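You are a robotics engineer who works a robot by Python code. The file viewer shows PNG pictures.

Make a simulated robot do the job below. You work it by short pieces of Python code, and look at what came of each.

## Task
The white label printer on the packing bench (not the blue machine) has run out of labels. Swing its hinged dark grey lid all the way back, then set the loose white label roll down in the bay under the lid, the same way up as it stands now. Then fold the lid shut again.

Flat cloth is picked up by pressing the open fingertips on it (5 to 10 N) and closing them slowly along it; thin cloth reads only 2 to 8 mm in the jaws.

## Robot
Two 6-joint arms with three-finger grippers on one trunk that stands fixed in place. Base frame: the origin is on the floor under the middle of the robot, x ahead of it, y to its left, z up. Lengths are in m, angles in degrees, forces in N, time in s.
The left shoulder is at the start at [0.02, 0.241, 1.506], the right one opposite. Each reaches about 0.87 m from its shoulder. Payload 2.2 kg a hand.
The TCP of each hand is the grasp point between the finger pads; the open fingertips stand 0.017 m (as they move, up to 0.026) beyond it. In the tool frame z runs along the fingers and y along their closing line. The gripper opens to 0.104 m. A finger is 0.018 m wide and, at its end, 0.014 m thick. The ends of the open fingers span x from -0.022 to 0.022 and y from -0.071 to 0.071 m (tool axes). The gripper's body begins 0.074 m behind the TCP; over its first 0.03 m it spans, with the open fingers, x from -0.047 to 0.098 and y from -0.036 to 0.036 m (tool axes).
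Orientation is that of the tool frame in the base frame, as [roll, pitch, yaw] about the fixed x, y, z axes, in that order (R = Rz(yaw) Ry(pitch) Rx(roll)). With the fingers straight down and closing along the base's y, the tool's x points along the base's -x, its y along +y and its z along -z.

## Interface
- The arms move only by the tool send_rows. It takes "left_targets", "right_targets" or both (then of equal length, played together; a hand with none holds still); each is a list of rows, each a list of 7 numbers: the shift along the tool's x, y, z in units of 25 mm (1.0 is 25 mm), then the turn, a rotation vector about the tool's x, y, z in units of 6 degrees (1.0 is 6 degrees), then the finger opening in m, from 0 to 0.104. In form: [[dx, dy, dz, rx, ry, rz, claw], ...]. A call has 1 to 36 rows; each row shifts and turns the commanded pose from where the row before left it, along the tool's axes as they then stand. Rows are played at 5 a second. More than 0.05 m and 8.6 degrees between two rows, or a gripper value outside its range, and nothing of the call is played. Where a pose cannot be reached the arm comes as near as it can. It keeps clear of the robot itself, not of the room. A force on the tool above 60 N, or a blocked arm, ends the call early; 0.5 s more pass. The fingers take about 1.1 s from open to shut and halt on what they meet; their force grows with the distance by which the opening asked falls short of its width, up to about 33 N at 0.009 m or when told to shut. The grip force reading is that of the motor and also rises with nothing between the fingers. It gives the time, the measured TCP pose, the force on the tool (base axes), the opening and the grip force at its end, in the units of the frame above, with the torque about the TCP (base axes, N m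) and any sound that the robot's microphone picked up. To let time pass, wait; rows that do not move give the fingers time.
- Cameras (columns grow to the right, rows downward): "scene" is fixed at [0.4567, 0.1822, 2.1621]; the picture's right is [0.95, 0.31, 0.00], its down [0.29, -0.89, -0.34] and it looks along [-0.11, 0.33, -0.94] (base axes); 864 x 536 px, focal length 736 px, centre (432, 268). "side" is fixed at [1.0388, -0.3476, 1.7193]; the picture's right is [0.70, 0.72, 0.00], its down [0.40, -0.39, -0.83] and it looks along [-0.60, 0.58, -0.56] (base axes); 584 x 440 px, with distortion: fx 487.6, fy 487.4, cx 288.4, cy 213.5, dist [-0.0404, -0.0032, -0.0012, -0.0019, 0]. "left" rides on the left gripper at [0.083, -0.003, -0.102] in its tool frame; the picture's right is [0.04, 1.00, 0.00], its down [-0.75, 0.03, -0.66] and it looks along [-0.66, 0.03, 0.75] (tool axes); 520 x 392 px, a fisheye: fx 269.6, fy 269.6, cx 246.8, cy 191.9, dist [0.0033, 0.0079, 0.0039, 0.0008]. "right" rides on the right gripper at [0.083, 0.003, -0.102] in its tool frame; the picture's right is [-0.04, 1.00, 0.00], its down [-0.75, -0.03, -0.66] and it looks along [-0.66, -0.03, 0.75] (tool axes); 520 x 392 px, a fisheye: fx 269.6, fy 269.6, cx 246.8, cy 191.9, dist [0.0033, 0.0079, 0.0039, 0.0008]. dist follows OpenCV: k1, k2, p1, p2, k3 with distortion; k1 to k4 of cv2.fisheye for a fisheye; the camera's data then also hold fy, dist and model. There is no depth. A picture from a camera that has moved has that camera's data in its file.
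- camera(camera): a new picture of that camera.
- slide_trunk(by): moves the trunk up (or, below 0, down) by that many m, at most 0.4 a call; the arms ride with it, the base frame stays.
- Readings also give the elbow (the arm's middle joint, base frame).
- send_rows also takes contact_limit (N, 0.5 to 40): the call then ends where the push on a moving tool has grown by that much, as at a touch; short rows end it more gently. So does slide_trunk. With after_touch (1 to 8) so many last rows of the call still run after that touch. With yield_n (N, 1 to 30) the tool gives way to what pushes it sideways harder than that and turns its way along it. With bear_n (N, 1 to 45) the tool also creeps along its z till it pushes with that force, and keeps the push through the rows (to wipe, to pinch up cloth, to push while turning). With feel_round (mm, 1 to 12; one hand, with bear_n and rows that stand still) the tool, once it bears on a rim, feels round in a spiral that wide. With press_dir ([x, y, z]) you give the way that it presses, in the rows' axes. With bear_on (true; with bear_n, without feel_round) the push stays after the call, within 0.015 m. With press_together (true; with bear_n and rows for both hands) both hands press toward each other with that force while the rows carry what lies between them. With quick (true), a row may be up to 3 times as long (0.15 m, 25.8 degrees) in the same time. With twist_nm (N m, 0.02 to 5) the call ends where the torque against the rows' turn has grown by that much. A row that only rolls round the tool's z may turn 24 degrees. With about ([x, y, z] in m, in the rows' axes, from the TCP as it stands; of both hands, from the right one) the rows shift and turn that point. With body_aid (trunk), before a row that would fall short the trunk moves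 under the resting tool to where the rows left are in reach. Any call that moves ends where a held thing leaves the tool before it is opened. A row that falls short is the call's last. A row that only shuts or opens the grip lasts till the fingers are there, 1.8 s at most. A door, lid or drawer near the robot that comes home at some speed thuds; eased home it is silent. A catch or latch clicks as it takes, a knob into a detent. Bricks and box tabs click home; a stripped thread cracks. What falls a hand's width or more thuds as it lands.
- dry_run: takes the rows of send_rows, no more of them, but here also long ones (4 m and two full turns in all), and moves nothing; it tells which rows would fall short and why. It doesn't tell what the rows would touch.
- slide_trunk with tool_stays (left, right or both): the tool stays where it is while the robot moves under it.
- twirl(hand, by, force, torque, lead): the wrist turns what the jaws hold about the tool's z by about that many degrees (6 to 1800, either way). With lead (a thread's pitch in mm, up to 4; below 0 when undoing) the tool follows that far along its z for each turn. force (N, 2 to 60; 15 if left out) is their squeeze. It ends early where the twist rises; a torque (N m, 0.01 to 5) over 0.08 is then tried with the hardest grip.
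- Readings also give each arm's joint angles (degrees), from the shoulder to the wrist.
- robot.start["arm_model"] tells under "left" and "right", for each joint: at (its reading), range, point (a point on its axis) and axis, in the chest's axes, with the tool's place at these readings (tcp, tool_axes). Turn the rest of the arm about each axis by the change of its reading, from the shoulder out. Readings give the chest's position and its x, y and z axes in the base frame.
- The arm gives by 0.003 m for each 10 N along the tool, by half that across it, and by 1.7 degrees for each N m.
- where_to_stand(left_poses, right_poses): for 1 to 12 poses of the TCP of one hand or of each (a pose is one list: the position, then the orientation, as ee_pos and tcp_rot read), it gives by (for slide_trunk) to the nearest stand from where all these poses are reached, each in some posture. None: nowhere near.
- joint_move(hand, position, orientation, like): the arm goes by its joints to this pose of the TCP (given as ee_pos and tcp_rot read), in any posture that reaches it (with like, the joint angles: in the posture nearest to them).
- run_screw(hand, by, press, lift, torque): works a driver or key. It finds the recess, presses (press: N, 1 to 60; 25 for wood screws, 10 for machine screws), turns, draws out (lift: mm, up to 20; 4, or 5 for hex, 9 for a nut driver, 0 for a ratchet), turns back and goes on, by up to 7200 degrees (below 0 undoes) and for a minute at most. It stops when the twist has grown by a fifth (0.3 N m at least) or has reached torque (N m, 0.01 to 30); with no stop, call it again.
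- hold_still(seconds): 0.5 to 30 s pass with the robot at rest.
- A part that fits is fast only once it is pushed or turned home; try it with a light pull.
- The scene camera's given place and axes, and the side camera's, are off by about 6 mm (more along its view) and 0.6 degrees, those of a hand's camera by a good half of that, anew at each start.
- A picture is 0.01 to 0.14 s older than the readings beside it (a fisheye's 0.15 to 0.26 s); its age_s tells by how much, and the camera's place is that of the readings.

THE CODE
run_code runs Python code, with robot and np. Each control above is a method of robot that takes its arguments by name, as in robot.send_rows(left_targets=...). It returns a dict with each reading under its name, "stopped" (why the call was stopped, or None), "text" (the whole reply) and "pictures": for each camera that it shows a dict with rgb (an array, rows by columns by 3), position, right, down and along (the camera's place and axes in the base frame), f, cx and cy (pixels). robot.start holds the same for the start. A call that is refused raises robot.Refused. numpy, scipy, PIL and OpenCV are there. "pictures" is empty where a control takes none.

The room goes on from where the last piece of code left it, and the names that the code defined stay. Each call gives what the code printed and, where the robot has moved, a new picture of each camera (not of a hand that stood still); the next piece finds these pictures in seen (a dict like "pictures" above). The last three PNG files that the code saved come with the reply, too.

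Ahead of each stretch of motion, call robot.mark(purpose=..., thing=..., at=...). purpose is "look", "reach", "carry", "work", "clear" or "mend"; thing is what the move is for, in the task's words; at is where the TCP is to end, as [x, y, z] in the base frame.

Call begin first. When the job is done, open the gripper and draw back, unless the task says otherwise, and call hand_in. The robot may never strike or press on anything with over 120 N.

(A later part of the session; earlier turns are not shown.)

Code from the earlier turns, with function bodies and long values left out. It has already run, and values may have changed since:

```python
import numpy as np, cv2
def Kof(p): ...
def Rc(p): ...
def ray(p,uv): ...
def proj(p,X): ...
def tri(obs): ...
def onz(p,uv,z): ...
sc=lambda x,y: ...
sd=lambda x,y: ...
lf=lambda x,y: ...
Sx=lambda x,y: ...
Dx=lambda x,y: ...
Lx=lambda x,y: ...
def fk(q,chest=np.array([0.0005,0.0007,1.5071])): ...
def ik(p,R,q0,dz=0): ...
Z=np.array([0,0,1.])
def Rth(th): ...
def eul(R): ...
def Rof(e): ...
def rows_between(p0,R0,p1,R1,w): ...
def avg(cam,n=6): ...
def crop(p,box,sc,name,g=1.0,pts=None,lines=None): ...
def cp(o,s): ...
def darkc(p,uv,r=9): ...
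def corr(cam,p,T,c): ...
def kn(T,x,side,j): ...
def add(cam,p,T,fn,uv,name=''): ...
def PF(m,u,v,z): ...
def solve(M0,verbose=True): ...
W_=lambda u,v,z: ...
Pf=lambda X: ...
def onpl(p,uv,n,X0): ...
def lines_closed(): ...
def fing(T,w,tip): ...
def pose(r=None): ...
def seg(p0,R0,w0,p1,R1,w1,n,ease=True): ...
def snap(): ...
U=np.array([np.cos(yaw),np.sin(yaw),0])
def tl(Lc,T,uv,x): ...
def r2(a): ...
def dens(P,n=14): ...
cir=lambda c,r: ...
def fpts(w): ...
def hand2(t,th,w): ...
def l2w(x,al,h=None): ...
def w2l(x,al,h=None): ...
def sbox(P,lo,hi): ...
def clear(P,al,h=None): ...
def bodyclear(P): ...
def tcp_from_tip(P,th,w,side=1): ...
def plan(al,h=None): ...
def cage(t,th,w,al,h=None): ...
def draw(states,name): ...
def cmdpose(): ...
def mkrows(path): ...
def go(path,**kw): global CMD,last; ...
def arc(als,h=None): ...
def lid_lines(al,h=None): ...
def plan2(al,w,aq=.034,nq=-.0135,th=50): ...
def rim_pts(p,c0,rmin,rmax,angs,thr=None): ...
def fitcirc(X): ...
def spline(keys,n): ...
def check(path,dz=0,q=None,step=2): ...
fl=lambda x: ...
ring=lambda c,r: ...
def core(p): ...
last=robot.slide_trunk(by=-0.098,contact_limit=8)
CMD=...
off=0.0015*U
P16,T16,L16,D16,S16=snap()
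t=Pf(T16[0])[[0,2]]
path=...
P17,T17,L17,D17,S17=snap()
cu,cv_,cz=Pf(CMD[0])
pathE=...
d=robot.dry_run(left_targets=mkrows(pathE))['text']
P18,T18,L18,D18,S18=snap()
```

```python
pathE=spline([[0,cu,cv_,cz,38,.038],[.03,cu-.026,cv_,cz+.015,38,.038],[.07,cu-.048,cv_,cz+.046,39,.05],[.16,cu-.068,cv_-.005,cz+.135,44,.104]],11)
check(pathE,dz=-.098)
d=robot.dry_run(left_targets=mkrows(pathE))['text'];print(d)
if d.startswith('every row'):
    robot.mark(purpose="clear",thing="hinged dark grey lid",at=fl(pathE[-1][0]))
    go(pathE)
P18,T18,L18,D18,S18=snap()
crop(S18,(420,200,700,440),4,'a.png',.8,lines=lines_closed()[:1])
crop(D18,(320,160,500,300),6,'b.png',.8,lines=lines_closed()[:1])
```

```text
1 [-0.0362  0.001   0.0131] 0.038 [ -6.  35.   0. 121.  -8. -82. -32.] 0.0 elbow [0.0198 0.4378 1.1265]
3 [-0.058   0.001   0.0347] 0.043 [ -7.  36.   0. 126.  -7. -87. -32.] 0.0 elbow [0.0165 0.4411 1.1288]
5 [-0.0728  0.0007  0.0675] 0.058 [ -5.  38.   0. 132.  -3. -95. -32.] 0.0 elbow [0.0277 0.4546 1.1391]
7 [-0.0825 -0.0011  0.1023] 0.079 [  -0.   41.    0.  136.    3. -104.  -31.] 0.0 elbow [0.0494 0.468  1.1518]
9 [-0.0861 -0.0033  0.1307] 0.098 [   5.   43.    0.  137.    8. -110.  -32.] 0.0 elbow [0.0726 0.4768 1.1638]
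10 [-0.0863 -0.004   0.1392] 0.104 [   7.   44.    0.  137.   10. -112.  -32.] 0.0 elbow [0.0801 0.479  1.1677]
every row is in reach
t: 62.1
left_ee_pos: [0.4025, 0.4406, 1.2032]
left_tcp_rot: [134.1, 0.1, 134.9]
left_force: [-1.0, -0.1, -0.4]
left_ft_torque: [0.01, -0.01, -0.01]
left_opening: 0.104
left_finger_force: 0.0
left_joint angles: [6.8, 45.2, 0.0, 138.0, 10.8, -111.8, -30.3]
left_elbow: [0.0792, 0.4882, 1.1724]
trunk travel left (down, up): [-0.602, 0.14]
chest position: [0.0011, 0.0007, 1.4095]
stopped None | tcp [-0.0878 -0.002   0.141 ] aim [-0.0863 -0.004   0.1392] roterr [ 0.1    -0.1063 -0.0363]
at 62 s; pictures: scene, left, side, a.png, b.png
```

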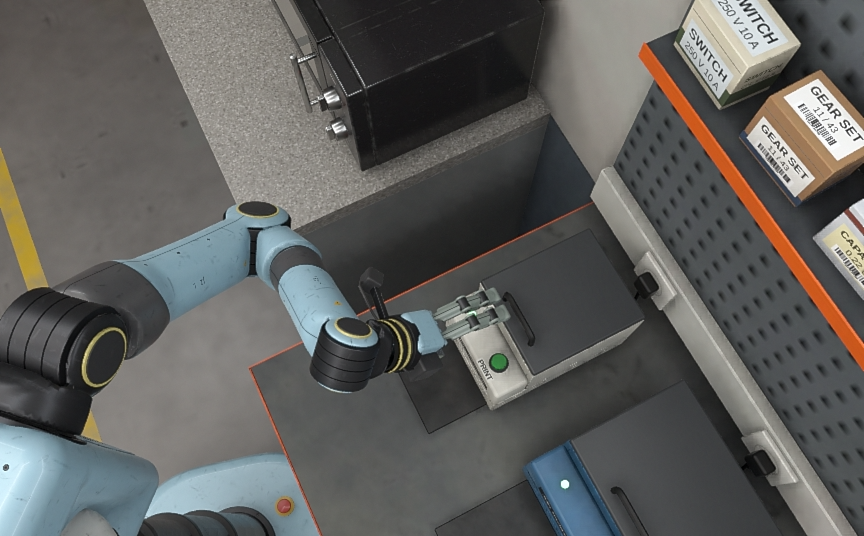

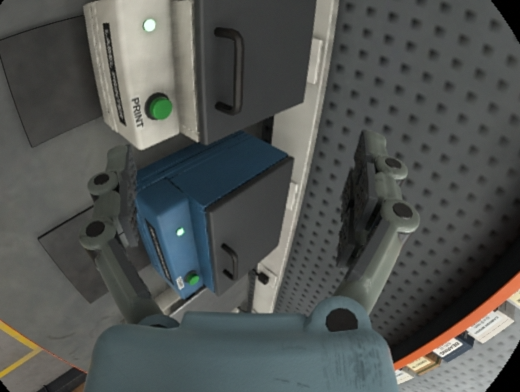

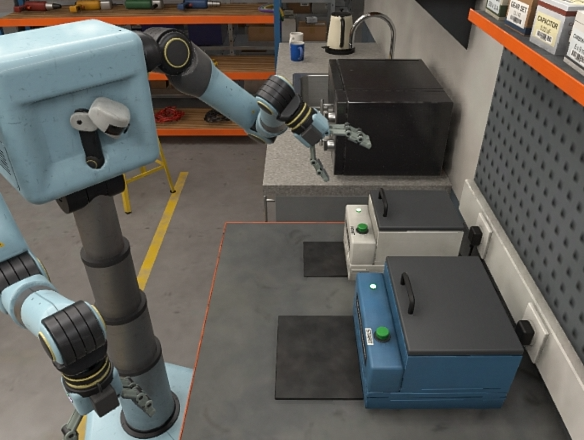

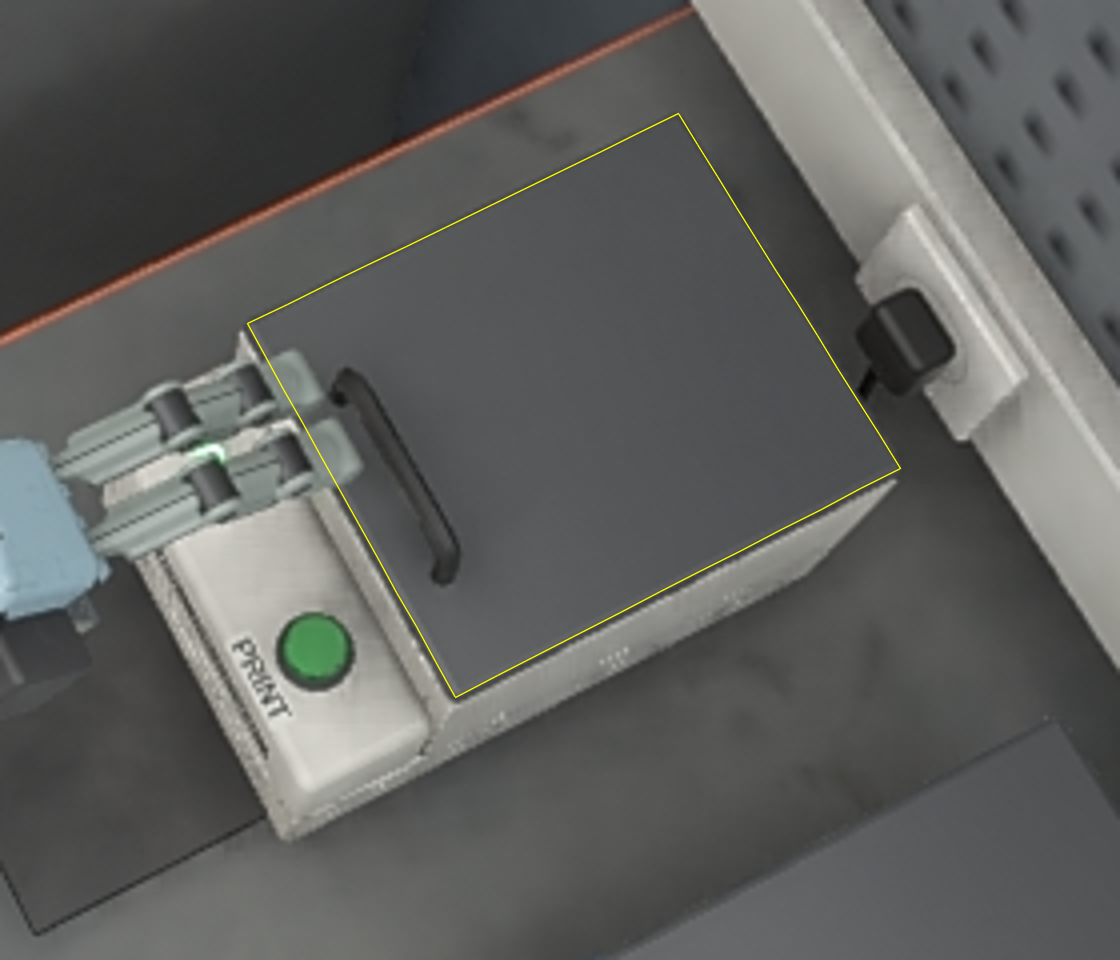

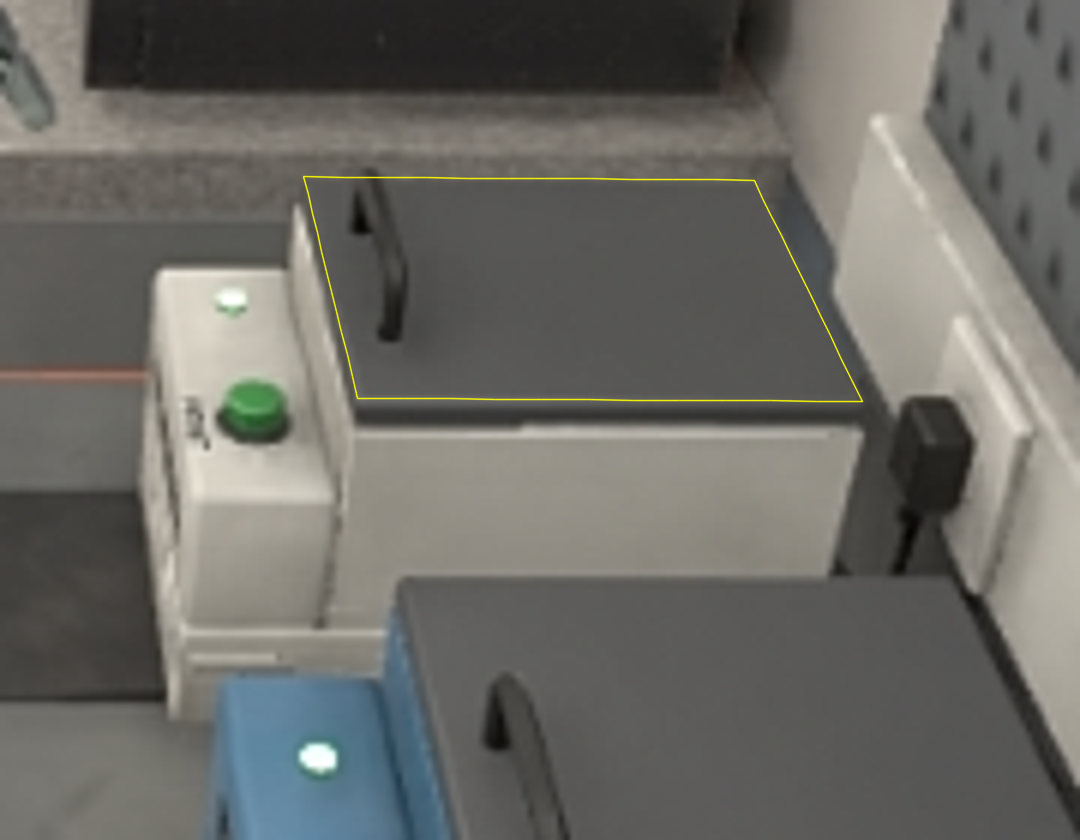

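Request:
hand_in()

```text
Handed in.
```

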